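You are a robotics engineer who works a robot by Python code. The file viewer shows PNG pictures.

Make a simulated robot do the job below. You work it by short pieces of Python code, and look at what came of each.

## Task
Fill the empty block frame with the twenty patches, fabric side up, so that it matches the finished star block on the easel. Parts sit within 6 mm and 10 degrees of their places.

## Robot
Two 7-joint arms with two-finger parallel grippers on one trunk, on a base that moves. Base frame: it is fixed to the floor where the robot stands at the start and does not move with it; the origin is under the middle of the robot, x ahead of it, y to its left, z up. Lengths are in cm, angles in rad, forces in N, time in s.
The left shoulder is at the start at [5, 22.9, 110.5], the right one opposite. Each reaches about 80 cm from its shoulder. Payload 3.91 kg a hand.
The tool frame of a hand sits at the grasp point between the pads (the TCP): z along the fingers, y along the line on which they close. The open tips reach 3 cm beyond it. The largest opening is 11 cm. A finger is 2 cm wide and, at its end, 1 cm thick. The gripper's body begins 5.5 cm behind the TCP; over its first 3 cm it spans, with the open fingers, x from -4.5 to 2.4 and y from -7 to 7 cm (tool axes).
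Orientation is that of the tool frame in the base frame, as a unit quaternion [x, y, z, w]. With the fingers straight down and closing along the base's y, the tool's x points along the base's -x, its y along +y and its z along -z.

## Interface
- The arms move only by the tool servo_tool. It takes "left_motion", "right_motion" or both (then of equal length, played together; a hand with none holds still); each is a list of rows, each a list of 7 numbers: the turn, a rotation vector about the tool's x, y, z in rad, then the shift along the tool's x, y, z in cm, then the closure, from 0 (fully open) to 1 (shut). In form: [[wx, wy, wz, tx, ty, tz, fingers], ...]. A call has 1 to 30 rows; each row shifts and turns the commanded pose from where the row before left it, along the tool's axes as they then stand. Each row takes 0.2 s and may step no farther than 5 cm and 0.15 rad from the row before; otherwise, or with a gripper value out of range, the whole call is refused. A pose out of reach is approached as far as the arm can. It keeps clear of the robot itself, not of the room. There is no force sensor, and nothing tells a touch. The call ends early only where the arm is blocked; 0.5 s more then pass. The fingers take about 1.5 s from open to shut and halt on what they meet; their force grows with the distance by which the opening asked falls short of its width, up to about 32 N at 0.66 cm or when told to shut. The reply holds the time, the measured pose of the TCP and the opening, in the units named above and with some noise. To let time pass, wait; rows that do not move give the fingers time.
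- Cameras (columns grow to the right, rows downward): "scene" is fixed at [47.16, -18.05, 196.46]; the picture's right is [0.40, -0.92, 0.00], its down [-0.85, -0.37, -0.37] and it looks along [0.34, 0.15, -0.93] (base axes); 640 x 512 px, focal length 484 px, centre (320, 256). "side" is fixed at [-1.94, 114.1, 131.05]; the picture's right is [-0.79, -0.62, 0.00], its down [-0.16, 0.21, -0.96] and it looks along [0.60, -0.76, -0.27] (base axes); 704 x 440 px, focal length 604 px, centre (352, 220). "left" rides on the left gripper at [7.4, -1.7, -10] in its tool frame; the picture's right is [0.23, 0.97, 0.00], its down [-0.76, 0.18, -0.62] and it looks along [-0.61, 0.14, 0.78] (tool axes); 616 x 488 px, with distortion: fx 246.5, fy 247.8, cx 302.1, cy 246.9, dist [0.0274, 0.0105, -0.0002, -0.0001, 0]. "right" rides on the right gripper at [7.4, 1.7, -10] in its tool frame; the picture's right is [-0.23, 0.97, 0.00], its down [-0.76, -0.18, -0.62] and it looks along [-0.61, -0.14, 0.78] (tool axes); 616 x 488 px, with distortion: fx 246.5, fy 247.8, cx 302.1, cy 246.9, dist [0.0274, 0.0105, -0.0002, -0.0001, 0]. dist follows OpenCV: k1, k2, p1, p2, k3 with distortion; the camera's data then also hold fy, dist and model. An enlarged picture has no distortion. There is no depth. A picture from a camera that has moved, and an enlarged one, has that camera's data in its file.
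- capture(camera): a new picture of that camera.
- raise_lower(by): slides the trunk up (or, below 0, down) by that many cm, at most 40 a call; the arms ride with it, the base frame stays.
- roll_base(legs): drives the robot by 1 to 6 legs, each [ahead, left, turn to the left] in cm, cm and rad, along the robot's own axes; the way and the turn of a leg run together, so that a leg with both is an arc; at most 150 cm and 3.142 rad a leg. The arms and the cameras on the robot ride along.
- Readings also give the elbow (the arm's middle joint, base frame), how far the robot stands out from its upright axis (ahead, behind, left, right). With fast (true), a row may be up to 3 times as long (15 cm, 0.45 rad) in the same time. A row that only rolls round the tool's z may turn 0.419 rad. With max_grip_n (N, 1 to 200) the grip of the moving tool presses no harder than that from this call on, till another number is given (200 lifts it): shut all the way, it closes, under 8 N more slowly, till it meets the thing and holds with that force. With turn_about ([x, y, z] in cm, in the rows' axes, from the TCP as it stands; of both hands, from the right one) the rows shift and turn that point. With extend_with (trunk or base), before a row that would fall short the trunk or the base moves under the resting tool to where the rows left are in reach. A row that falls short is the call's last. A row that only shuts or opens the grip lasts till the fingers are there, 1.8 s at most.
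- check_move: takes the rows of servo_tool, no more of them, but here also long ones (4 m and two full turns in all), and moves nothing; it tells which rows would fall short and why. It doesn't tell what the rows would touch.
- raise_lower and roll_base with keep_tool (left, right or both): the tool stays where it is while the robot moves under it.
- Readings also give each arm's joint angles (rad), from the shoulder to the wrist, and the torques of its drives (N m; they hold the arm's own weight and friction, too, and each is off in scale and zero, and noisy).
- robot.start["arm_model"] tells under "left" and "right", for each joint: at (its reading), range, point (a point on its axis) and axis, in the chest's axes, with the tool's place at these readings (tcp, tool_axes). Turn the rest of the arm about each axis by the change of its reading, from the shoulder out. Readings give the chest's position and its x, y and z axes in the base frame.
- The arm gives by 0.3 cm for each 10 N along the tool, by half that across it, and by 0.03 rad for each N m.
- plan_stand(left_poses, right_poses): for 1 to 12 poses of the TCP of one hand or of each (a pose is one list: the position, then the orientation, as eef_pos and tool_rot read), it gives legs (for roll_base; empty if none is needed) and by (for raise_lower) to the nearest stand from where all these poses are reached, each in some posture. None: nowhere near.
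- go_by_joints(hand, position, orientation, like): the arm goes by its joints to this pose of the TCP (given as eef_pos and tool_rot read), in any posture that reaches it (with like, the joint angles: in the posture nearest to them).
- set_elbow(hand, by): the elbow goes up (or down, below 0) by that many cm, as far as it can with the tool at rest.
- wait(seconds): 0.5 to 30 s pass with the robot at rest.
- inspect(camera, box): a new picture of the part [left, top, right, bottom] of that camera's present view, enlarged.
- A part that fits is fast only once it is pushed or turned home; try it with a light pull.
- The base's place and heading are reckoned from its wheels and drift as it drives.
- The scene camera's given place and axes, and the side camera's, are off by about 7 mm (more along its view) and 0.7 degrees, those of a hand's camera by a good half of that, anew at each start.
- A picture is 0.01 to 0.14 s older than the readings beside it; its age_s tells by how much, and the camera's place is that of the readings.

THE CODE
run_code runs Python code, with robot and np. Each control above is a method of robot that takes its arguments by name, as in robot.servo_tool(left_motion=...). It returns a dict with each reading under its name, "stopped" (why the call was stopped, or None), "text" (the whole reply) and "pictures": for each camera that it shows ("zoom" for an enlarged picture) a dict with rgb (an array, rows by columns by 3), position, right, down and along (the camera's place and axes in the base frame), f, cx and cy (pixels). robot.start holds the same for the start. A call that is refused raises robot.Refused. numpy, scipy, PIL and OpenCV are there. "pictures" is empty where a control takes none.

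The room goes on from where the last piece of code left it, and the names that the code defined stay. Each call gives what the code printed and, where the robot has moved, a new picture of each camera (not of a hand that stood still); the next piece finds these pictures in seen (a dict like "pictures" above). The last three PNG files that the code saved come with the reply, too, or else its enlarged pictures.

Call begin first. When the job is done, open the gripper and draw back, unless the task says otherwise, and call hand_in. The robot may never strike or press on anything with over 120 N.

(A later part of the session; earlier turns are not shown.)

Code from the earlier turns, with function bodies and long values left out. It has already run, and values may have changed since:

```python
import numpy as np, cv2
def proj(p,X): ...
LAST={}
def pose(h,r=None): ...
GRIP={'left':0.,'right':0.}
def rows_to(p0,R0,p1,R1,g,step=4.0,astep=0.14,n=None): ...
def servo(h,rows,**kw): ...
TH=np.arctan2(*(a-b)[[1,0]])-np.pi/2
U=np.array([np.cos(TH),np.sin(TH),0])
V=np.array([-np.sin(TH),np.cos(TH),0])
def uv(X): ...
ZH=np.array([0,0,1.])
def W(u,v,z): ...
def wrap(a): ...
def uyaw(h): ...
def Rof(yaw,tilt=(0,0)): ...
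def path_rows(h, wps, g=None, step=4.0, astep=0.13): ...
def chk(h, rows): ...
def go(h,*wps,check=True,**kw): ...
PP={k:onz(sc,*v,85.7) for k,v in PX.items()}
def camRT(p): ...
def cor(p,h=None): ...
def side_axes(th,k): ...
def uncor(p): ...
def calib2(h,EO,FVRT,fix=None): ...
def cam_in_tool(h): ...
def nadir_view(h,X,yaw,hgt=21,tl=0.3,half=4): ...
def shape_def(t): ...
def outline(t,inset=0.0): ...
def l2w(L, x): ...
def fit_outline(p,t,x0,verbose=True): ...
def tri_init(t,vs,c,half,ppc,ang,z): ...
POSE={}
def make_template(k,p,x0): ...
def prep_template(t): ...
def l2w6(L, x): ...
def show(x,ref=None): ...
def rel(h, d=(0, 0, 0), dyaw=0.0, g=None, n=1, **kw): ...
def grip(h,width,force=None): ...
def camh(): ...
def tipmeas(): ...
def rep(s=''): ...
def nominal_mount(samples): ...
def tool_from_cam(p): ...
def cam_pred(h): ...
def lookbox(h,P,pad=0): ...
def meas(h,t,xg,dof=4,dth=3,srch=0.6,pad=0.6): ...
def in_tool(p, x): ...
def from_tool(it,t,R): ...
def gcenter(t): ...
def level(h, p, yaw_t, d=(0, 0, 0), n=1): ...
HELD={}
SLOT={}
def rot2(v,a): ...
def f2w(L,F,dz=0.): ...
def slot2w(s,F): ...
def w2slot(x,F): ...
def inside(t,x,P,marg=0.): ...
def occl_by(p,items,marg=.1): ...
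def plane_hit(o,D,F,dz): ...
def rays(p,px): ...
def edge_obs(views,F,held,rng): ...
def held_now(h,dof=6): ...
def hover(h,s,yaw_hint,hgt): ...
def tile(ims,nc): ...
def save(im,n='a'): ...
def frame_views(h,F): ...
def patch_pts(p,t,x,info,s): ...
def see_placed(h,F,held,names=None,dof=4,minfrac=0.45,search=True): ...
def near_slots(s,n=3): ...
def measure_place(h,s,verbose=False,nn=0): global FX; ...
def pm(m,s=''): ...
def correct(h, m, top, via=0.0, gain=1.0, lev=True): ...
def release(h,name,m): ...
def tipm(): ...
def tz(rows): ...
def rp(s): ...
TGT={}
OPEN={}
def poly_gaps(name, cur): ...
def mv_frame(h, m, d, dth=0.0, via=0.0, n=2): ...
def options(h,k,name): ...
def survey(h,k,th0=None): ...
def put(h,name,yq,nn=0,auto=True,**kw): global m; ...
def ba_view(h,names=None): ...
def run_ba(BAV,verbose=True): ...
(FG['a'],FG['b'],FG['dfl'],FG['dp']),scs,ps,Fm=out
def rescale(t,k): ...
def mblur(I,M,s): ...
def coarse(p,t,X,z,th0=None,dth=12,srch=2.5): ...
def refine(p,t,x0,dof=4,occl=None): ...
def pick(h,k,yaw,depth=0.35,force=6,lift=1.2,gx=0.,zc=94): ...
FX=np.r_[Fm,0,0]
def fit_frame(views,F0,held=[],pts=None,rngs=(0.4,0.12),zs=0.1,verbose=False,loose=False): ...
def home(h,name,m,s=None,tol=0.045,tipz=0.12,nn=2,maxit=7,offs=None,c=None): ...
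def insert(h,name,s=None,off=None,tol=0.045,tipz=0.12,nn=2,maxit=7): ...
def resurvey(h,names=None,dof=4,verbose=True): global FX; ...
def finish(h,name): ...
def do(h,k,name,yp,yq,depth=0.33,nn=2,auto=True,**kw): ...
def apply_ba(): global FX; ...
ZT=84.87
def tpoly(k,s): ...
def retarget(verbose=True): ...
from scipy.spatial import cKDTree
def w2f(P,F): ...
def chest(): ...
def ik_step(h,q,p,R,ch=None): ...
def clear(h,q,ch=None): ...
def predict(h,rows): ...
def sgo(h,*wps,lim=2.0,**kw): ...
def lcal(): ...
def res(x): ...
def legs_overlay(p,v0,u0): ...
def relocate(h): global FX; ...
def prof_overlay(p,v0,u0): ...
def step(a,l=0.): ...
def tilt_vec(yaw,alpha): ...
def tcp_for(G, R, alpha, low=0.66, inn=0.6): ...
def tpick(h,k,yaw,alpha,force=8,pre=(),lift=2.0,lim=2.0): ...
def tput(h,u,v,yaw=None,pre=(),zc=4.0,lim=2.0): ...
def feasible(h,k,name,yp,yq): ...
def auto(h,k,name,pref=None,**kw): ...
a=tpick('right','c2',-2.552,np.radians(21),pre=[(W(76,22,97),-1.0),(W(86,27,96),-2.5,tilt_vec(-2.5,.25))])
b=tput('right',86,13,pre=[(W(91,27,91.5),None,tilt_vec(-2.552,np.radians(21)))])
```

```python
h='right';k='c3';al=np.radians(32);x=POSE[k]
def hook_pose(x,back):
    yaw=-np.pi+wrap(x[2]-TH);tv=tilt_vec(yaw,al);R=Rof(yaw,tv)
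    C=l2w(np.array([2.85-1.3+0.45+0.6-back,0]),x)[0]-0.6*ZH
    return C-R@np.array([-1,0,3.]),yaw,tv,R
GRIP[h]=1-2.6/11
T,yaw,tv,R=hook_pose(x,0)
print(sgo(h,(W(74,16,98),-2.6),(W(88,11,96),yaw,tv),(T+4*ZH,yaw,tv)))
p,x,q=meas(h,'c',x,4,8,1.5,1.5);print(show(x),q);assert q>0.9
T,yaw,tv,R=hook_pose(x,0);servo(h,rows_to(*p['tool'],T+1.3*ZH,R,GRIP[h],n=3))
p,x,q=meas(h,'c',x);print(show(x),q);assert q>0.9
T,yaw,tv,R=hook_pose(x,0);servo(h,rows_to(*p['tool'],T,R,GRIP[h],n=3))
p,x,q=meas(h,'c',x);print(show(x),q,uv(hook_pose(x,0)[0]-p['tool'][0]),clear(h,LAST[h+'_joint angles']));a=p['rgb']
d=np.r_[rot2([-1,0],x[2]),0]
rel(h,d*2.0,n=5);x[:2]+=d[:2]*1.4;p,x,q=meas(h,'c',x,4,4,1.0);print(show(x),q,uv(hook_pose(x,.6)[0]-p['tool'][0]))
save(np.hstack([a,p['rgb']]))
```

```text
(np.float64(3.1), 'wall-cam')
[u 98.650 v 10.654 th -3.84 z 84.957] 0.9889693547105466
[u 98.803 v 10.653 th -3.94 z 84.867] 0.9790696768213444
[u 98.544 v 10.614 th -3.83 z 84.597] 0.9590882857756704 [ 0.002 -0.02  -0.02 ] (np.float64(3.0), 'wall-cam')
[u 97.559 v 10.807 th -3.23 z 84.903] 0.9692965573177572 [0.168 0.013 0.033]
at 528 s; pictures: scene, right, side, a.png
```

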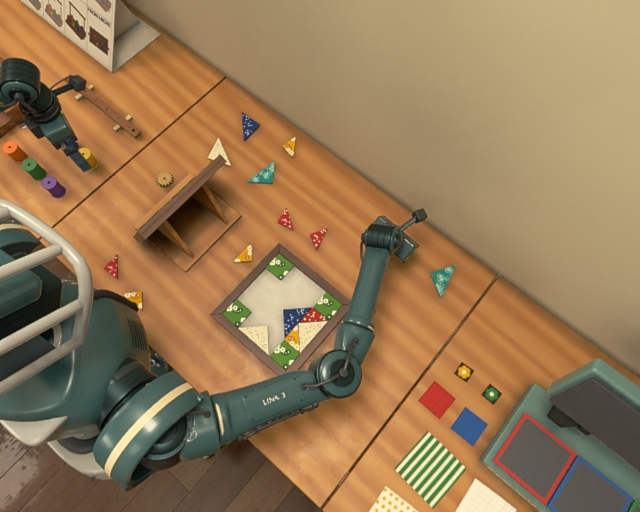

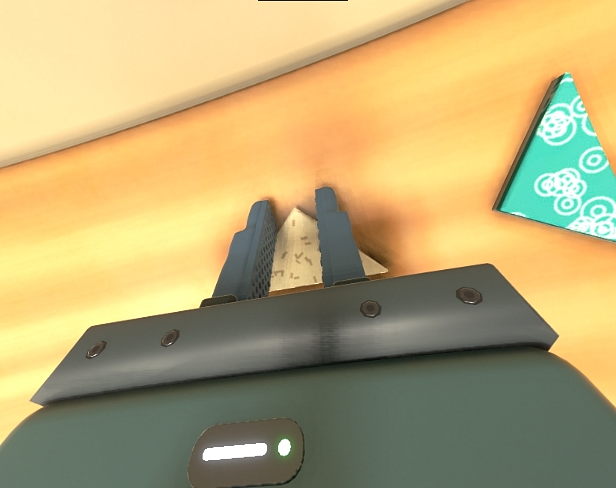

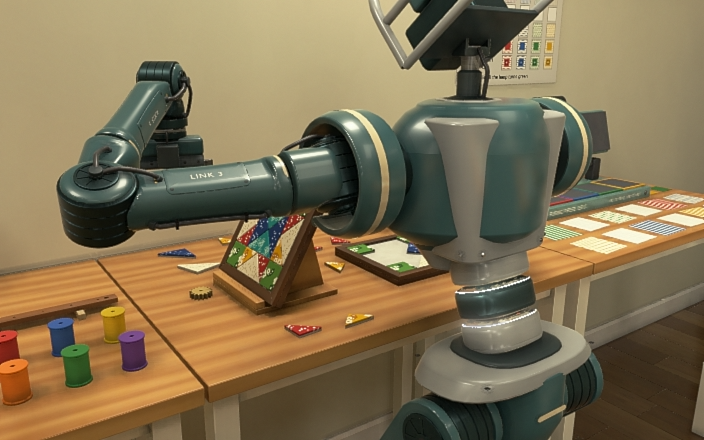

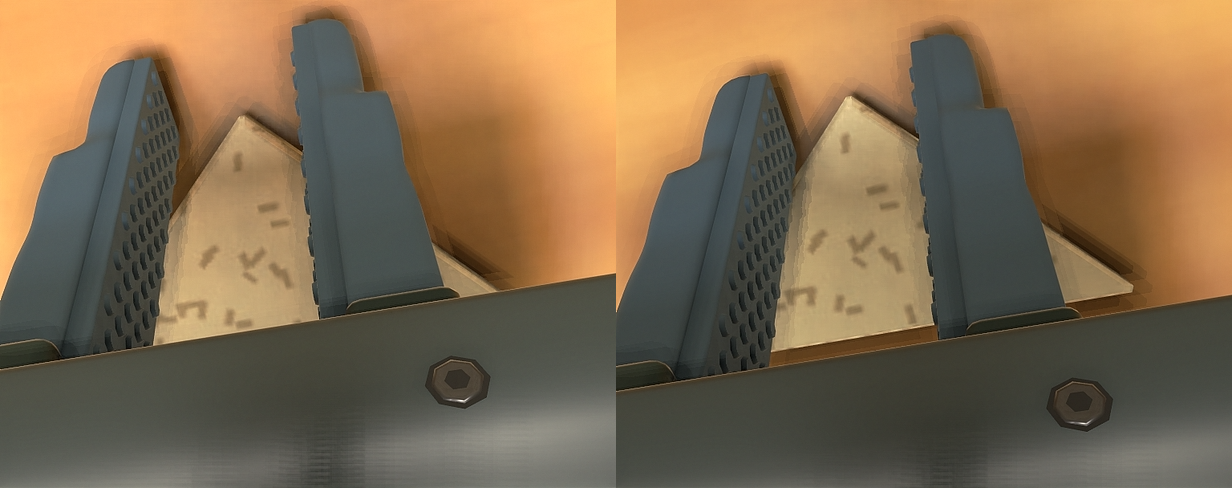

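```python
rel(h,d*9.5+[0,0,0.05],n=20);rel(h,-d*0.6+[0,0,1.5],n=2);x[:2]+=d[:2]*9.5
GRIP[h]=1-7/11;rel(h,(0,0,4),n=3)
p,x,q=meas(h,'c',np.r_[x[:3],ZT],4,10,1.5,1.5);print(show(x),q);assert q>.9
POSE['c3']=np.r_[x[:3],ZT];PP['c3']=np.r_[x[:2],ZT]
go(h,(W(85,10,95),-2.6))
retarget(False)
auto('right','c3','cN')
```

```text
[u 87.867 v 11.287 th -4.07 z 84.846] 0.9900902037365664
using (np.float64(-1.642), np.float64(-4.709), 7.2) (np.float64(11.0), 'wall-body')
before grip: centre in tool [-0.102 -0.084] depth 0.362 q 0.982
held: open 4.78 4.78 centre [-0.079  0.011] depth 0.367 yaw in hand 89.90 slopes [-0.312 -0.029] q 0.978
frame [u 66.468 v 20.773 th 0.28 z 86.220 sl 0.0 -0.0] sd [0.036 0.115 0.016] oN:25(0.003) oS:5(-0.001) 
   nb {'gNE': ([0.0, -0.016, -0.0, 0.044], np.float64(1.0))}
frame [u 66.472 v 20.757 th 0.30 z 86.216 sl -0.0 -0.0] sd [0.014 0.012 0.014] oN:25(0.001) oS:5(0.000) pts 4 rms 0.003
start err mm 3.06 1.17 deg -0.16 | top 1.895 tip 1.539 (min 1.522) depth 0.356 slopes -0.1 0.2
hover err mm 0.78 -0.99 deg -0.19 | top 1.139 tip 0.784 (min 0.772) depth 0.355 slopes 0.4 -0.3
hover err mm 0.65 -0.01 deg -0.22 | top 1.209 tip 0.857 (min 0.845) depth 0.352 slopes 0.4 -0.3
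in    err mm 0.30 1.04 deg -0.20 | top 0.494 tip 0.142 (min 0.130) depth 0.352 slopes 0.5 -0.3
   gaps {'wall': 0.37, 'gNE': 1.76, 'gNW': 3.79}
home  err mm 0.34 -0.16 deg -0.17 | top 0.570 tip 0.215 (min 0.208) depth 0.355 slopes 0.3 -0.2
   gaps {'wall': 0.44, 'gNE': 2.95, 'gNW': 2.6}
frame [u 66.452 v 20.751 th 0.21 z 86.334 sl 0.0 0.1] sd [0.009 0.01  0.008] fW:36(0.000) oN:66(0.002) oS:40(0.001) 
cN   off mm -0.27  0.06 deg  0.49 | top 0.018 | moved -0.35 -0.03  0.32 | q 0.987 vis 1.00 slopes [-0.2  0. ] 
gNE  off mm  0.48 -0.66 deg -0.03 | top 0.031 | moved  0.05  0.00  0.04 | q 0.999 vis 0.92 slopes [-0.7 -0.1] 
gNW  off mm -0.36  0.72 deg  0.35 | top 0.017 | moved -0.08  0.15  0.15 | q 0.998 vis 1.00 slopes [0.1 0.2] 
rE   off mm  0.16 -0.76 deg  0.17 | top 0.030 | moved -0.01  0.02  0.07 | q 0.999 vis 0.97 slopes [ 0.2 -0.1] 
bE   off mm  0.04 -0.53 deg -0.00 | top 0.025 | moved -0.10 -0.08  0.10 | q 0.999 vis 1.00 slopes [-0.  -0.2]
at 558 s; pictures: scene, right, side, a.png
```

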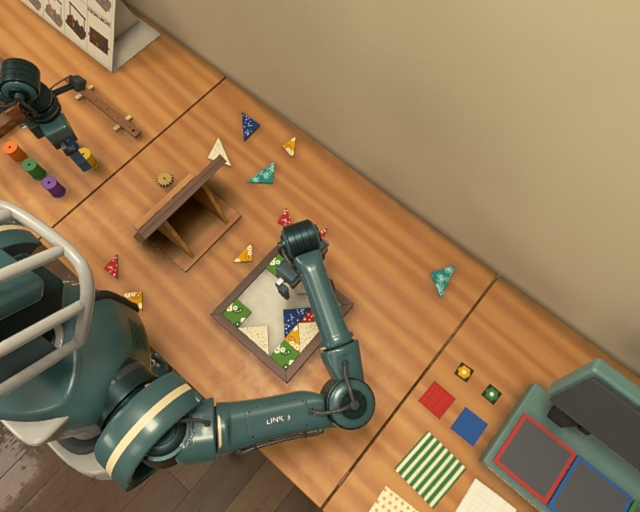

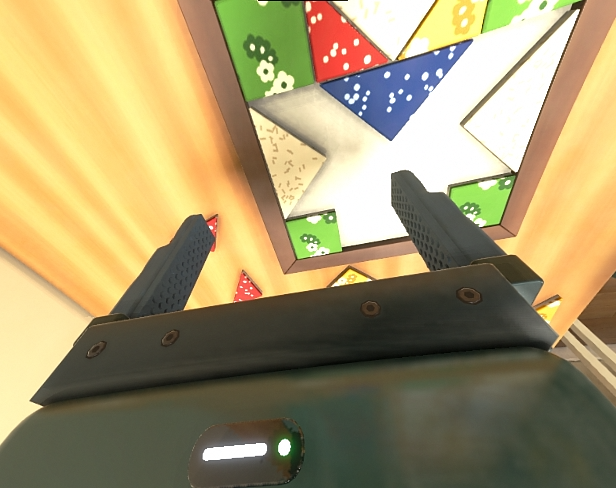

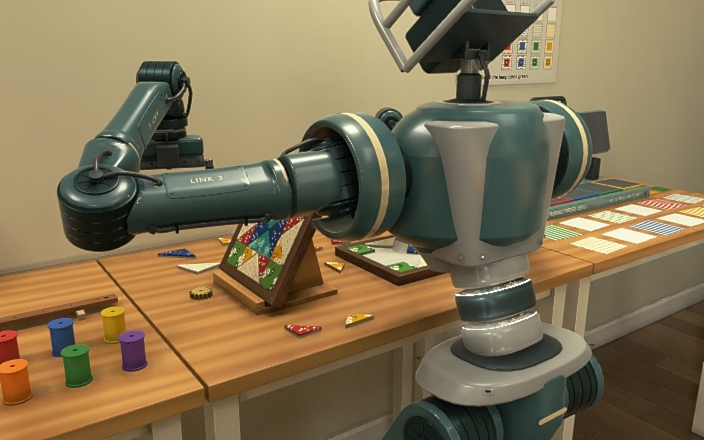

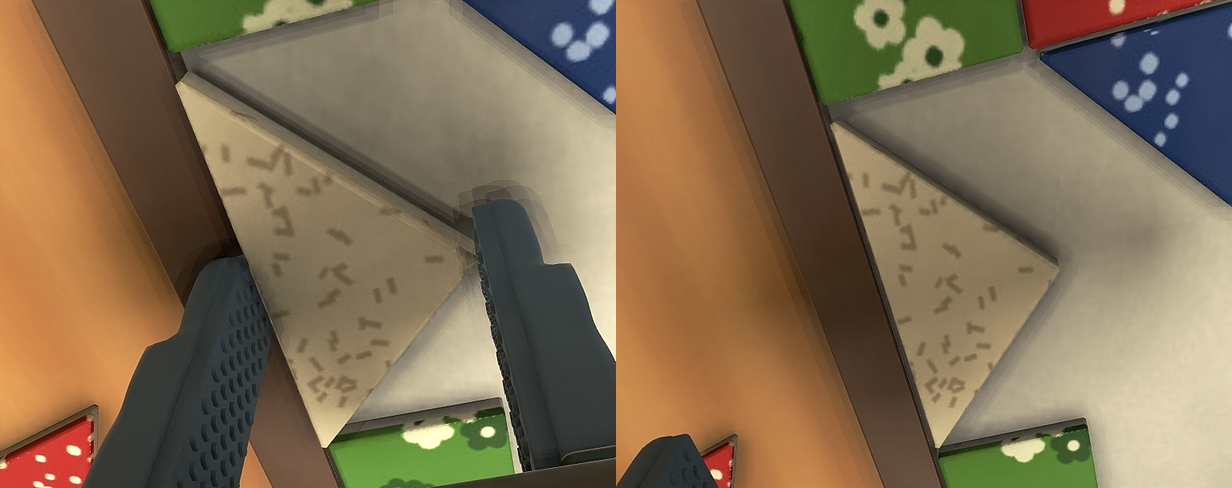

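```python
for n in 'NWS':
    a_='NWSE'.index(n)*np.pi/2;OPEN['r'+n]=rot2([-.16,-.08],a_);OPEN['y'+n]=rot2([-.16,.08],a_)
def outward(name,d=0.03):
    retarget(False);a_='NWSE'.index(name[1])*np.pi/2;TGT[name][:2]+=rot2([d,0],a_);print(name,'target mm',((TGT[name]-SLOT[name])[:2]*10).round(2),poly_gaps(name,TGT[name]))
for k in('r1','r2'):
    for n in('rN','rS'): print(k,n,options('right',k,n))
for n in('yN','yS'): print('y2',n,options('right','y2',n))
```

```text
r1 rN [(np.float64(-2.13), np.float64(-2.353), 13.0)]
r1 rS []
r2 rN [(np.float64(-2.847), np.float64(-2.353), 13.0)]
r2 rS [(np.float64(0.295), np.float64(-2.353), 0.2)]
y2 yN [(np.float64(-0.01), np.float64(-0.782), 2.9), (np.float64(-3.152), np.float64(-3.923), 10.2)]
y2 yS [(np.float64(-0.01), np.float64(-3.923), 3.0), (np.float64(-3.152), np.float64(-0.782), 10.2)]
at 558 s; pictures: none, as the robot has not moved
```

```python
outward('rN');auto('right','r1','rN')
outward('yN');auto('right','y2','yN')
```

```text
rN target mm [0.39 0.57] {'wall': 1.48, 'gNW': 0.91, 'cN': 0.38}
using (np.float64(-2.13), np.float64(-2.353), 13.0) (np.float64(3.8), 'easel-finger')
before grip: centre in tool [0.049 0.112] depth 0.376 q 0.998
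held: open 3.31 3.31 centre [ 0.046 -0.009] depth 0.416 yaw in hand -90.14 slopes [-0.261 -0.271] q 0.997
frame [u 66.475 v 20.792 th 0.20 z 86.167 sl -0.0 -0.0] sd [0.115 0.037 0.05 ] fW:29(0.002) oW:58(-0.001) 
   nb {'cN': ([0.015, -0.001, 0.0, -0.027], np.float64(0.98)), 'gNW': ([0.026, 0.002, -0.0, 0.009], np.float64(1.0))}
frame [u 66.493 v 20.796 th 0.20 z 86.152 sl -0.0 0.0] sd [0.006 0.005 0.015] fW:29(0.001) oW:58(-0.000) pts 8 rms 0.001
start err mm 3.35 -1.20 deg -0.29 | top 1.885 tip 1.488 (min 1.473) depth 0.397 slopes 0.7 0.7
hover err mm -0.01 -0.49 deg 0.25 | top 1.266 tip 0.865 (min 0.852) depth 0.401 slopes 0.2 0.1
hover err mm 1.86 2.01 deg 0.23 | top 1.041 tip 0.628 (min 0.615) depth 0.413 slopes 0.1 0.1
in    err mm 2.76 0.98 deg 0.19 | top 0.650 tip 0.240 (min 0.228) depth 0.410 slopes 0.0 0.1
   gaps {'wall': 4.19, 'gNW': 1.85, 'cN': 1.54}
home  err mm 0.35 -0.23 deg 0.20 | top 0.559 tip 0.148 (min 0.135) depth 0.411 slopes 0.0 0.1
   gaps {'wall': 1.78, 'gNW': 0.63, 'cN': 0.68}
frame [u 66.474 v 20.818 th 0.25 z 86.323 sl 0.0 0.0] sd [0.116 0.037 0.063] fW:21(-0.001) oW:47(0.001) 
frame [u 66.560 v 20.829 th 0.24 z 86.268 sl 0.0 -0.0] sd [0.005 0.003 0.008] fW:21(-0.005) oW:47(0.002) pts 16 rms 0.002
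rN   off mm -0.13  0.88 deg -0.76 | top 0.016 | moved -0.18  0.08 -0.56 | q 0.998 vis 1.00 slopes [0.2 0.1] 
cN   off mm -0.27  0.07 deg  0.50 | top -0.010 | moved -0.01  0.01  0.00 | q 0.989 vis 0.96 slopes [0.2 0.1] 
gNW  off mm -0.35  0.71 deg  0.36 | top 0.028 | moved  0.01 -0.01  0.01 | q 0.998 vis 1.00 slopes [ 0.2 -0.3] 
bE   off mm  0.07 -0.50 deg -0.00 | top 0.023 | moved  0.03  0.03 -0.00 | q 0.999 vis 0.89 slopes [-0. -0.] 
rE   off mm  0.13 -0.78 deg  0.16 | top 0.024 | moved -0.03 -0.02 -0.01 | q 0.999 vis 1.00 slopes [-0.1 -0. ] 
yN target mm [ 0.3  -0.33] {'wall': 1.57, 'gNE': 1.22, 'rE': 1.32, 'bE': 2.34, 'cN': 0.61, 'rN': 3.75}
no (np.float64(-0.01), np.float64(-0.782), 2.9) every row is in reach (np.float64(0.5), 'easel-body')
no (np.float64(-3.152), np.float64(-3.923), 10.2) every row is in reach (np.float64(0.5), 'easel-body')
Traceback (most recent call last):
  File "code72", line 2, in <module>
    outward('yN');auto('right','y2','yN')
                  ~~~~^^^^^^^^^^^^^^^^^^^
  File "code67", line 14, in auto
    raise RuntimeError('no way')
RuntimeError: no way
at 577 s; pictures: scene, right, side, a.png
```

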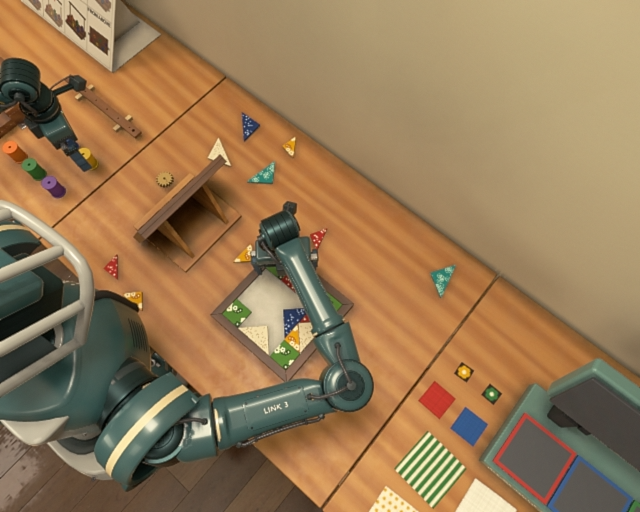

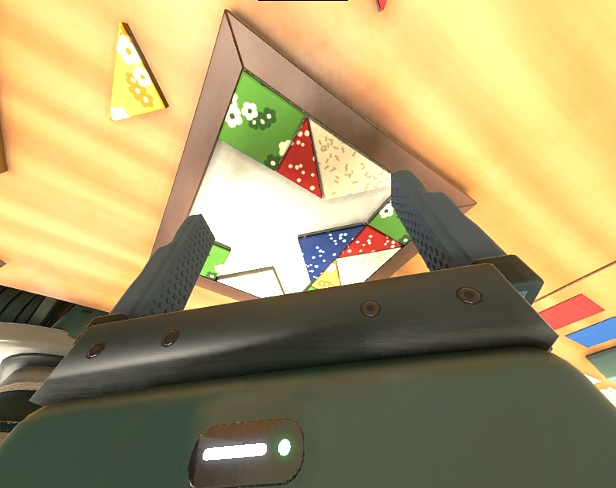

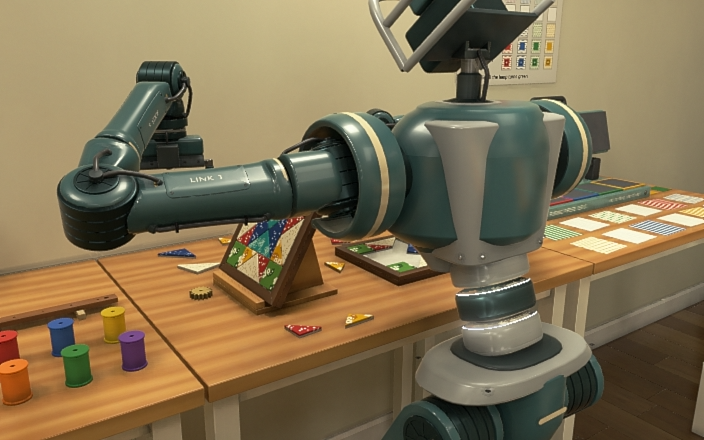

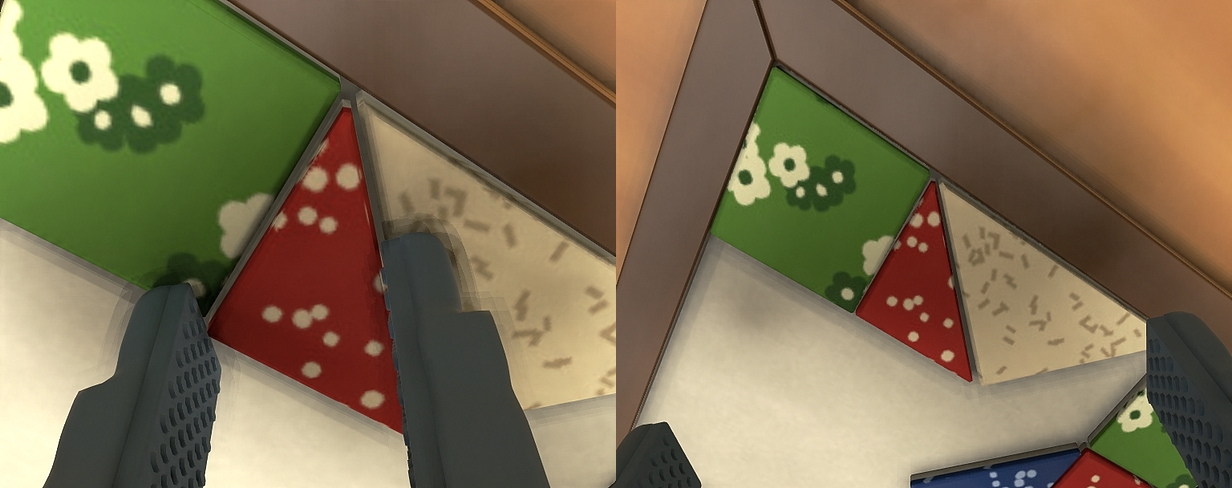

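```python
def easel_pts(prof):
    ep=[]
    for i in range(len(prof)-1):
        for s in np.linspace(0,1,int(np.linalg.norm(prof[i+1]-prof[i]))+2):
            v_,z_=prof[i]*(1-s)+prof[i+1]*s;ep+=[W(u_,v_,z_) for u_ in np.linspace(56.1,79.9,25)]
    return np.array(ep)
F_ref=np.r_[Fm,0,0]
def ref2w(P):
    L=w2f(P,F_ref);return np.c_[l2w(L[:,:2],FX)[:,:2],L[:,2]]
print(sgo('right',(W(74,27,99),-2.6),(W(80,34,100),-3.14),(W(89,36,100),-3.14,tilt_vec(-3.14,0.0))))
c=cor(robot.capture(camera='right')['pictures']['right'],'right')
p=cor(robot.inspect(camera='right',box=[0,90,260,330])['pictures']['zoom'],'right');im=p['rgb'].copy()
prof2=np.array([(44.9,84),(44.9,85.2),(47,85.3),(49.5,100.5),(46.85,105.9),(48.7,107.1),(63,87),(63,84)])
for u_,col in((79.9,(255,0,0)),(75.5,(0,255,0))):
    q=proj(p,ref2w(np.array([W(u_,v_,z_) for v_,z_ in prof2])));cv2.polylines(im,[q.astype(np.int32)],False,col,1)
save(im)
```

```text
(np.float64(4.1), 'easel-body')
at 581 s; pictures: scene, right, side, a.png
```

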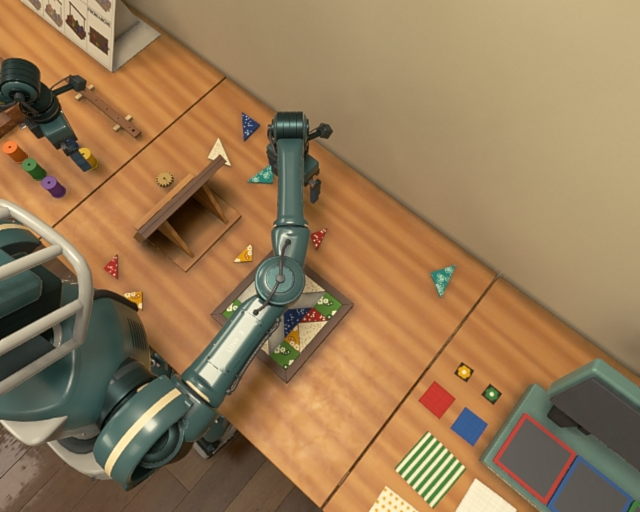

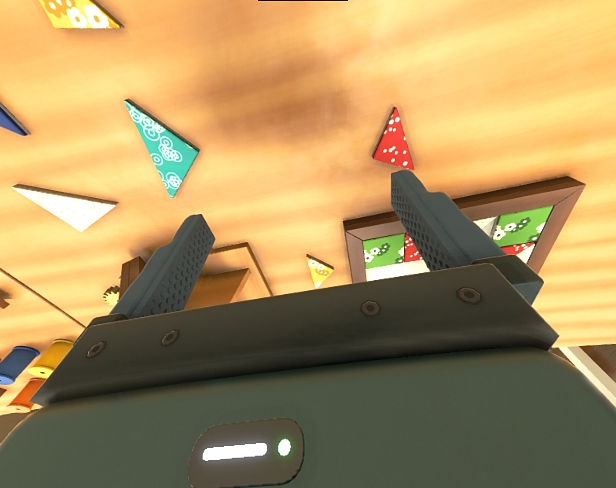

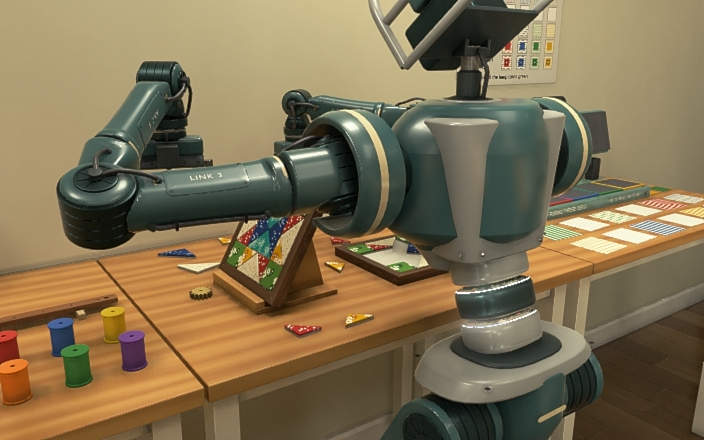

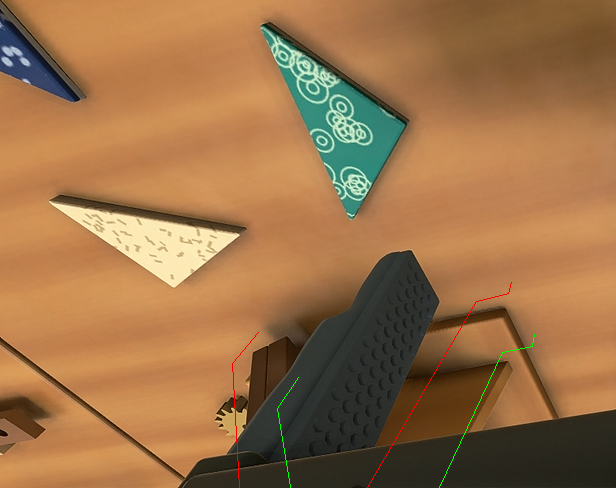

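```python
for k in('t1','c1','y1'):
    try: survey('right',k)
    except Exception as e: print(k,e)
ep=list(easel_pts(prof2))
for u_ in(56.1,79.9):
    for s in np.linspace(0,1,25):
        for s2 in(0,.5,1): ep.append(W(u_,*(np.array([46.85,105.9])*(1-s)+np.array([58.5,85.3])*s+s2*np.array([1.85,1.2]))))
EASEL=cKDTree(w2f(np.array(ep),F_ref))
def feasible(h,k,name,yp,yq,zc=94):
    G=l2w(gcenter(k[0])[0],POSE[k])[0];xt=slot2w(TGT[name],FX);T=np.r_[xt[:2],89.3]
    rows=path_rows(h,[(np.r_[pose(h)[0][:2],max(zc,pose(h)[0][2])],None),(np.r_[G[:2],zc],yp),(np.r_[G[:2],87.5],yp),(np.r_[G[:2],93.3],yp),(np.r_[T[:2],93.3],yq),(T,yq)])
    return chk(h,rows)[:110],min(predict(h,rows))
print(sgo('right',(W(82,28,97),-3.14),(W(70.5,29,92.5),-3.152)))
print(feasible('right','y2','yN',-3.152,-3.923,92))
```

```text
t1 [u 90.586 v 48.839 th -97.93 z 84.894] q 0.993
c1 [u 87.053 v 63.074 th 154.71 z 85.041] q 0.991
LOW MATCH y 0.049501041873031816 0.45392984 0.857843137254902
y1 [u 101.939 v 52.825 th -13.63 z 83.915] q 0.050
(np.float64(9.7), 'easel-finger')
('every row is in reach', (np.float64(0.8), 'easel-finger'))
at 583 s; pictures: scene, right, side, 1400_zoom.png, 1401_zoom.png, 1402_zoom.png
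```

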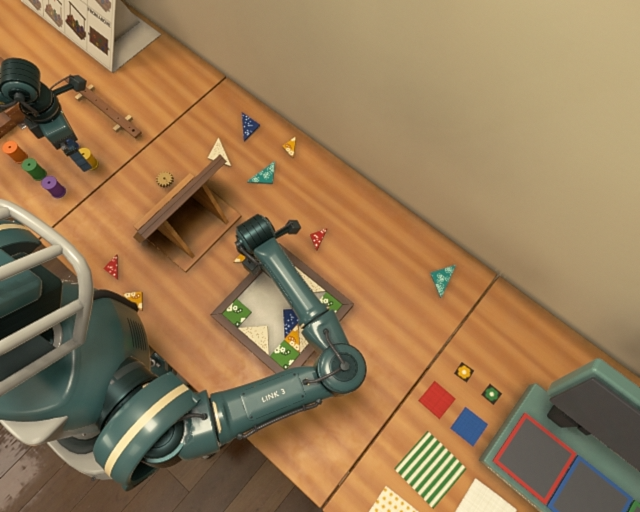

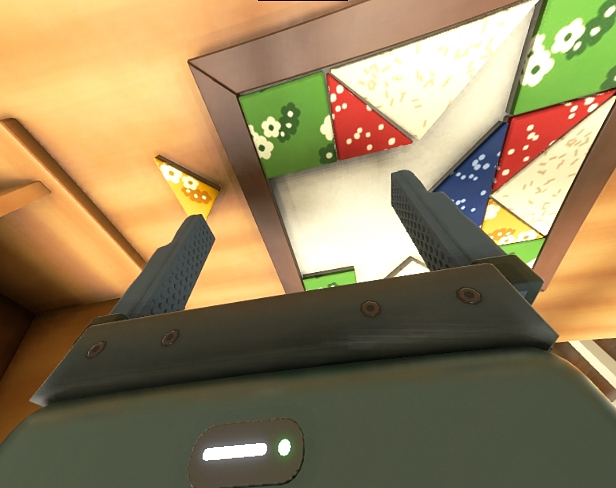

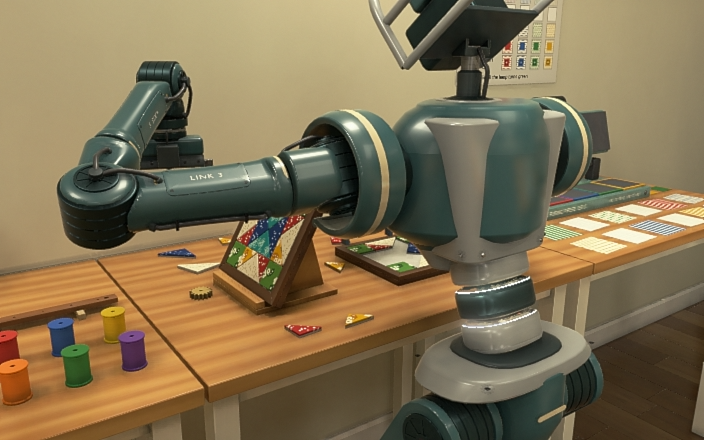

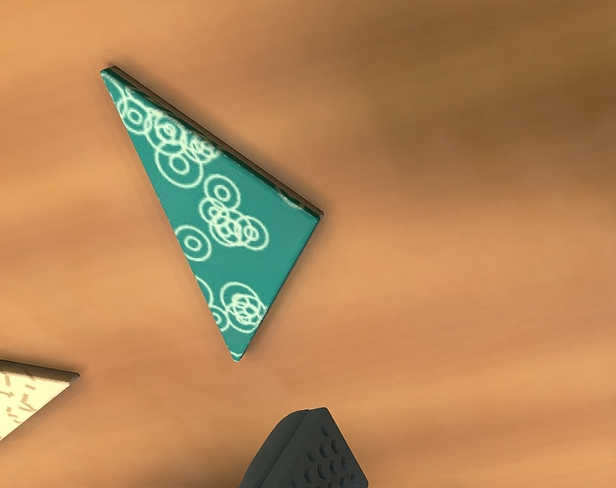

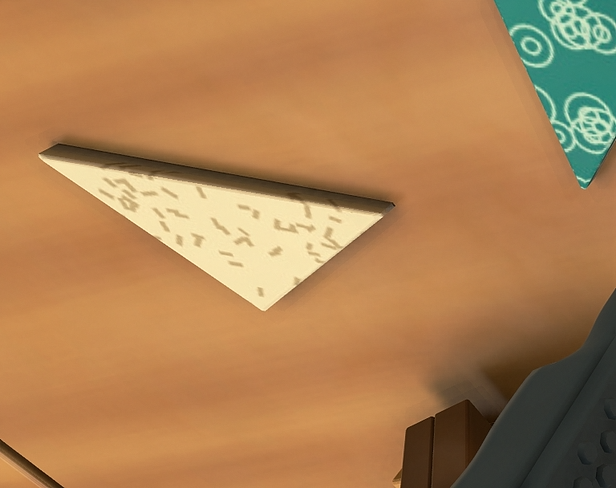

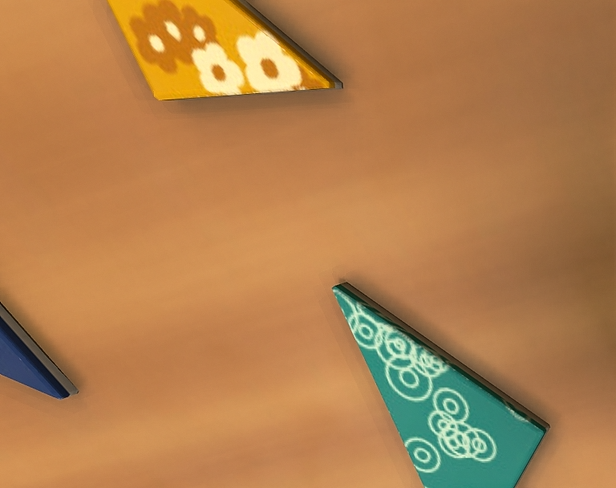

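```python
grip('right',5.0)
f_=feasible('right','y2','yN',-3.152,-3.923,92);print(f_);assert f_[1][0]>2.2
def do(h,k,name,yp,yq,depth=0.33,nn=2,auto=True,zc=94,**kw):
    pp=pick(h,k,yp,depth,zc=zc);it=HELD[h]['it']
    if np.abs(np.degrees([it[1][2],it[2][2]])).max()>2.5 or not 0.18<3-it[0][2]<0.55: print('bad grip');save(pp['rgb']);return
    return put(h,name,yq,nn,auto,**kw)
outward('yN',0.06)
do('right','y2','yN',-3.152,-3.923,zc=92)
```

```text
('every row is in reach', (np.float64(3.1), 'easel-body'))
yN target mm [ 0.6  -0.33] {'wall': 1.27, 'gNE': 1.22, 'rE': 1.41, 'bE': 2.64, 'cN': 0.4, 'rN': 3.96}
before grip: centre in tool [-0.07  -0.018] depth 0.262 q 0.996
held: open 3.32 3.32 centre [-0.071  0.002] depth 0.260 yaw in hand 89.89 slopes [ 0.009 -0.051] q 0.995
frame [u 66.422 v 20.786 th 0.25 z 86.300 sl -0.0 0.0] sd [0.011 0.015 0.099] oN:56(0.000) oE:64(0.001) 
   nb {'gNE': ([0.003, 0.014, 0.0, -0.012], np.float64(1.0))}
frame [u 66.422 v 20.788 th 0.26 z 86.311 sl -0.0 -0.0] sd [0.004 0.004 0.022] oN:56(-0.001) oE:64(0.001) pts 4 rms 0.005
start err mm 1.25 -0.98 deg -0.07 | top 1.730 tip 1.472 (min 1.461) depth 0.258 slopes -0.1 -0.3
hover err mm 2.10 -0.52 deg -0.08 | top 1.215 tip 0.962 (min 0.956) depth 0.253 slopes -0.0 0.3
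hover err mm 1.68 -0.10 deg -0.09 | top 1.074 tip 0.817 (min 0.811) depth 0.256 slopes -0.1 0.3
in    err mm 0.99 -0.31 deg -0.08 | top 0.372 tip 0.123 (min 0.113) depth 0.250 slopes -0.1 0.2
   gaps {'wall': 2.24, 'gNE': 1.51, 'rE': 1.6, 'bE': 1.67, 'cN': 0.93, 'rN': 3.03}
home  err mm 0.31 0.54 deg -0.09 | top 0.362 tip 0.107 (min 0.098) depth 0.254 slopes -0.1 0.3
home  err mm -0.48 0.07 deg -0.04 | top 0.422 tip 0.168 (min 0.162) depth 0.254 slopes 0.0 0.3
   gaps {'wall': 0.78, 'gNE': 1.13, 'rE': 1.9, 'bE': 3.13, 'cN': 0.14, 'rN': 4.34}
frame [u 66.522 v 20.688 th 0.23 z 86.173 sl 0.0 -0.0] sd [0.005 0.004 0.007] fW:6(-0.007) oN:44(0.001) oW:8(0.002) oS:6(0.000) oE:83(0.000) 
yN   off mm  1.19 -0.49 deg  0.07 | top -0.017 | moved  0.11 -0.09  0.03 | q 0.997 vis 1.00 slopes [-0.  -0.3] 
cN   off mm -0.20  0.05 deg  0.49 | top -0.022 | moved  0.07 -0.01 -0.01 | q 0.990 vis 1.00 slopes [0.1 0. ] 
gNE  off mm  0.51 -0.53 deg -0.06 | top -0.019 | moved  0.03  0.13 -0.03 | q 0.998 vis 1.00 slopes [0.1 0.3] 
rE   off mm  0.29 -0.60 deg  0.12 | top -0.003 | moved  0.15  0.18 -0.04 | q 0.999 vis 1.00 slopes [0.1 0. ] 
bE   off mm  0.22 -0.42 deg -0.03 | top -0.010 | moved  0.15  0.08 -0.03 | q 0.999 vis 0.95 slopes [-0.  0.]
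at 605 s; pictures: scene, right, side, a.png
```

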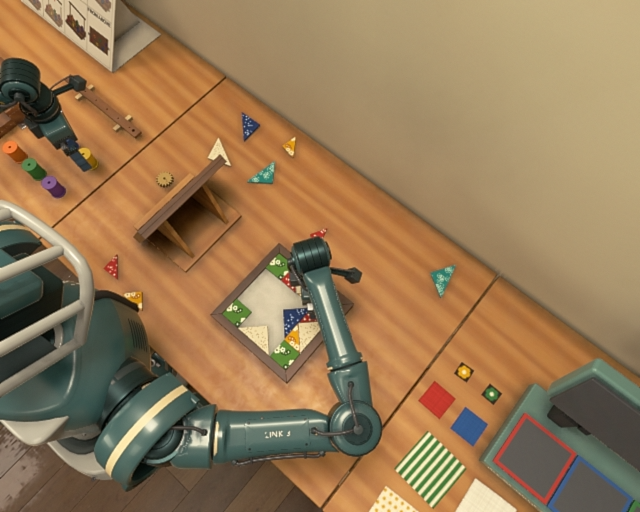

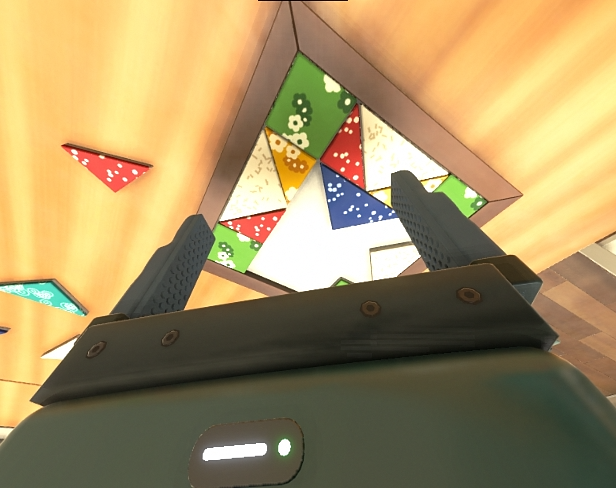

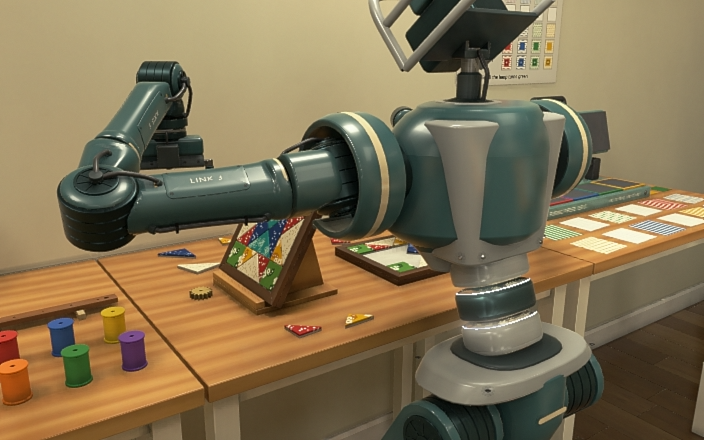

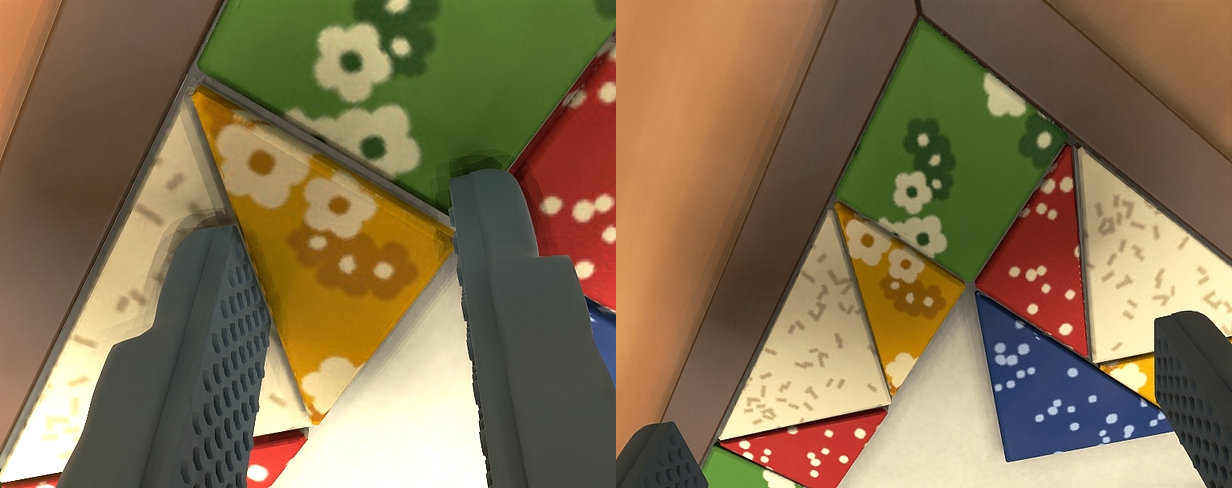

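```python
h='right'
pick(h,'r2',-2.847,depth=0.45)
tput(h,85,17,yaw=-2.847-1.1,zc=3)
print(options(h,'r2','rS'))
outward('rS',0.04);auto(h,'r2','rS')
```

```text
before grip: centre in tool [-0.018  0.056] depth 0.397 q 0.998
held: open 3.3 3.35 centre [ 0.01 -0.01] depth 0.445 yaw in hand -89.63 slopes [-0.159 -0.315] q 0.998
(np.float64(13.9), 'wall-cam')
put r2 [u 84.972 v 16.879 th 44.09 z 84.830] q 0.998
[(np.float64(-0.801), np.float64(-2.352), 0.2)]
rS target mm [-1.07  0.06] {'wall': 0.8, 'gSE': 1.09, 'yE': 1.16, 'bE': 3.38, 'cS': 0.46}
using (np.float64(-0.801), np.float64(-2.352), 0.2) (np.float64(10.9), 'wall-cam')
before grip: centre in tool [-0.016  0.024] depth 0.394 q 0.998
held: open 3.32 3.32 centre [-0.077  0.003] depth 0.404 yaw in hand 90.19 slopes [ 0.704 -0.035] q 0.998
frame [u 66.556 v 20.770 th 0.17 z 86.222 sl 0.0 -0.0] sd [0.088 0.047 0.085] oS:37(0.000) oE:34(-0.000) 
   nb {'cS': ([-0.02, -0.01, 0.001, -0.025], np.float64(0.98))}
frame [u 66.542 v 20.759 th 0.18 z 86.207 sl 0.0 -0.0] sd [0.013 0.01  0.013] oS:37(-0.000) oE:34(-0.000) pts 4 rms 0.001
start err mm -2.02 -0.26 deg 0.28 | top 2.035 tip 1.615 (min 1.604) depth 0.420 slopes -0.7 0.4
hover err mm -1.27 -1.20 deg -0.28 | top 1.181 tip 0.766 (min 0.760) depth 0.415 slopes -0.7 -0.1
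hover err mm -1.67 -0.75 deg -0.20 | top 1.032 tip 0.618 (min 0.609) depth 0.414 slopes -0.7 -0.2
in    err mm -1.79 -0.74 deg -0.25 | top 0.536 tip 0.121 (min 0.113) depth 0.415 slopes -0.7 -0.2
   gaps {'wall': 2.64, 'gSE': 1.69, 'yE': 1.95, 'bE': 2.13, 'cS': 1.16}
home  err mm -0.07 0.57 deg -0.20 | top 0.533 tip 0.118 (min 0.109) depth 0.416 slopes -0.7 -0.2
home  err mm 0.50 0.65 deg -0.18 | top 0.555 tip 0.140 (min 0.127) depth 0.415 slopes -0.8 -0.1
home  err mm -0.26 -0.12 deg -0.26 | top 0.551 tip 0.134 (min 0.126) depth 0.417 slopes -0.7 -0.1
   gaps {'wall': 1.12, 'gSE': 1.06, 'yE': 1.34, 'bE': 3.06, 'cS': 0.51}
frame [u 66.523 v 20.895 th 0.27 z 86.234 sl -0.0 -0.0] sd [0.007 0.011 0.01 ] fW:3(0.002) oW:16(-0.000) oS:77(0.000) oE:46(0.000) 
rS   off mm -1.01  0.17 deg  0.74 | top -0.000 | moved -0.19 -0.01  0.48 | q 0.998 vis 1.00 slopes [-0.2 -0.1] 
cS   off mm -0.72  0.29 deg  0.18 | top -0.017 | moved -0.24  0.15  0.09 | q 0.986 vis 1.00 slopes [-0.2 -0. ] 
gSE  off mm -0.41 -0.23 deg -0.04 | top -0.009 | moved  0.09 -0.06  0.05 | q 0.997 vis 1.00 slopes [ 0.1 -0.2] 
yE   off mm -0.85 -0.13 deg  0.22 | top 0.033 | moved  0.06  0.00 -0.02 | q 0.996 vis 1.00 slopes [0.3 0.1] 
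bE   off mm  0.20 -0.37 deg -0.02 | top 0.021 | moved -0.02  0.05  0.01 | q 0.999 vis 1.00 slopes [0.  0.2]
at 644 s; pictures: scene, right, side, a.png
```

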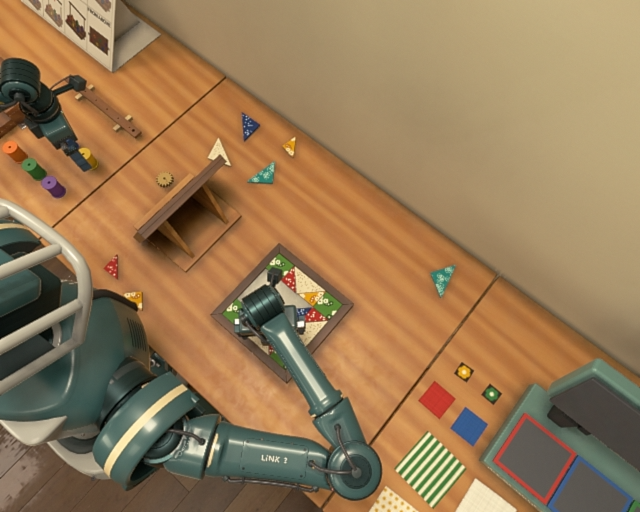

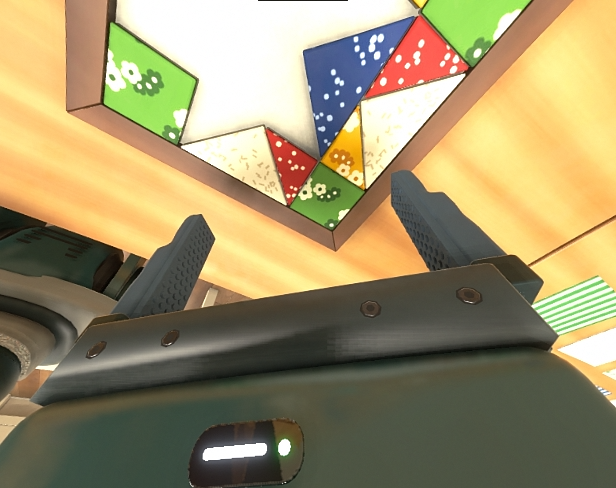

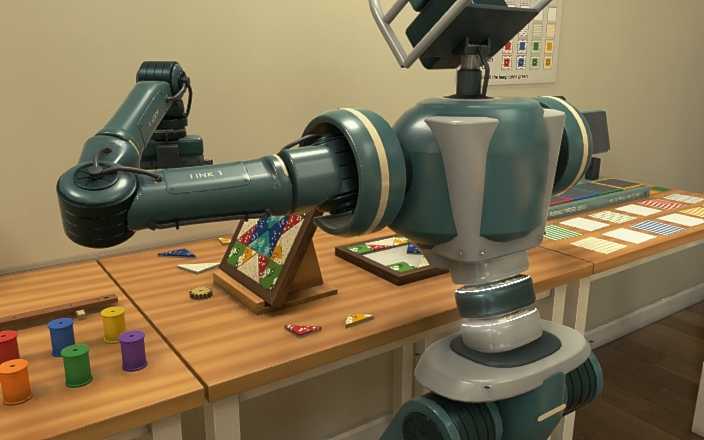

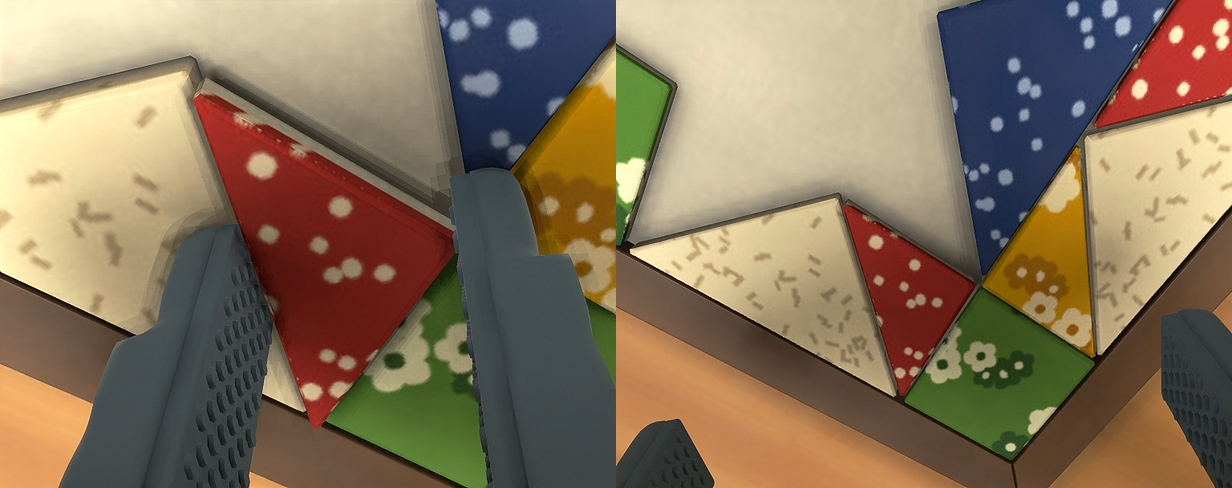

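```python
al=np.radians(26)
a=tpick(h,'t2',-2.913,al,pre=[(W(72,8,98),-2.8),(W(86,0,96),-2.9,tilt_vec(-2.9,.3))])
b=tput(h,85,3)
print(options(h,'t2','tN'),options(h,'t2','tS'))
TGT['tN']=SLOT['tN']+[.03,-.08,0];OPEN['tN']=np.array([-.12,.27]);print(poly_gaps('tN',TGT['tN']))
auto(h,'t2','tN')
```

```text
(np.float64(5.1), 'wall-cam')
error [-0.121  0.032  0.093] q 0.998 (np.float64(4.8), 'wall-cam')
held 4.76 [u 97.741 v -3.062 th 102.98 z 87.003 sl -0.2 -0.1] q 0.997
(np.float64(15.1), 'wall-cam')
put t2 [u 84.905 v 3.101 th 102.92 z 84.778] q 0.999
[(np.float64(-2.916), np.float64(-1.567), 7.3), (np.float64(0.226), np.float64(-4.708), 7.2)] [(np.float64(-2.916), np.float64(-4.708), 7.3), (np.float64(0.226), np.float64(-1.567), 7.2)]
{'gNE': 1.8, 'rE': 1.88, 'bE': 0.66, 'gNW': 3.45, 'cN': 1.15, 'rN': 0.03, 'yN': 1.75}
using (np.float64(-2.916), np.float64(-1.567), 7.1) (np.float64(11.4), 'wall-cam')
before grip: centre in tool [ 0.031 -0.048] depth 0.317 q 0.997
held: open 4.83 4.83 centre [ 0.021 -0.021] depth 0.328 yaw in hand -90.01 slopes [-0.244 -0.149] q 0.996
frame [u 66.418 v 20.753 th 0.26 z 86.259 sl -0.0 0.0] sd [0.011 0.01  0.007] fW:10(0.000) oN:34(-0.000) oS:35(0.000) 
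   nb {'cN': ([0.022, -0.006, 0.0, -0.028], np.float64(0.99))}
frame [u 66.430 v 20.754 th 0.26 z 86.255 sl -0.1 0.0] sd [0.009 0.009 0.007] fW:10(0.000) oN:34(-0.003) oS:35(0.001) pts 4 rms 0.005
start err mm 0.55 -3.22 deg 0.27 | top 1.921 tip 1.596 (min 1.582) depth 0.324 slopes 0.6 0.1
hover err mm 1.53 -3.01 deg -0.25 | top 1.164 tip 0.840 (min 0.826) depth 0.324 slopes -0.0 -0.1
hover err mm 0.66 -1.81 deg -0.23 | top 1.161 tip 0.835 (min 0.822) depth 0.325 slopes 0.1 -0.1
in    err mm 0.73 -1.99 deg -0.19 | top 0.522 tip 0.197 (min 0.186) depth 0.325 slopes 0.2 -0.1
   gaps {'gNE': 3.85, 'rE': 3.93, 'bE': 1.49, 'gNW': 1.39, 'cN': 1.87, 'rN': 0.76, 'yN': 2.37}
home  err mm 0.58 -0.29 deg -0.22 | top 0.455 tip 0.130 (min 0.117) depth 0.325 slopes 0.1 -0.1
home  err mm -0.52 -0.21 deg -0.20 | top 0.422 tip 0.096 (min 0.084) depth 0.326 slopes 0.1 -0.1
   gaps {'gNE': 2.08, 'rE': 2.21, 'bE': 1.1, 'gNW': 3.18, 'cN': 0.63, 'rN': -0.48, 'yN': 1.12}
frame [u 66.616 v 20.693 th 0.25 z 86.217 sl 0.0 -0.0] sd [0.009 0.007 0.009] fW:17(0.002) oN:24(0.001) oW:7(-0.004) oS:39(-0.001) 
tN   off mm  0.76 -0.30 deg  0.45 | top -0.072 | moved -0.06  0.30  0.24 | q 0.998 vis 1.00 slopes [ 0. -0.] 
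bE   off mm  0.12 -0.43 deg  0.01 | top 0.010 | moved -0.08 -0.06  0.03 | q 0.999 vis 1.00 slopes [-0.1  0. ] 
cN   off mm -0.21  0.08 deg  0.53 | top 0.004 | moved -0.00  0.03  0.04 | q 0.985 vis 0.98 slopes [0. 0.] 
yN   off mm  1.21 -0.46 deg  0.13 | top 0.025 | moved  0.02  0.03  0.06 | q 0.998 vis 1.00 slopes [0.  0.1] 
rN   off mm  0.26  1.01 deg  0.07 | top 0.013 | moved  0.39  0.13  0.82 | q 0.998 vis 1.00 slopes [-0.2 -0.1]
at 678 s; pictures: scene, right, side, a.png
```

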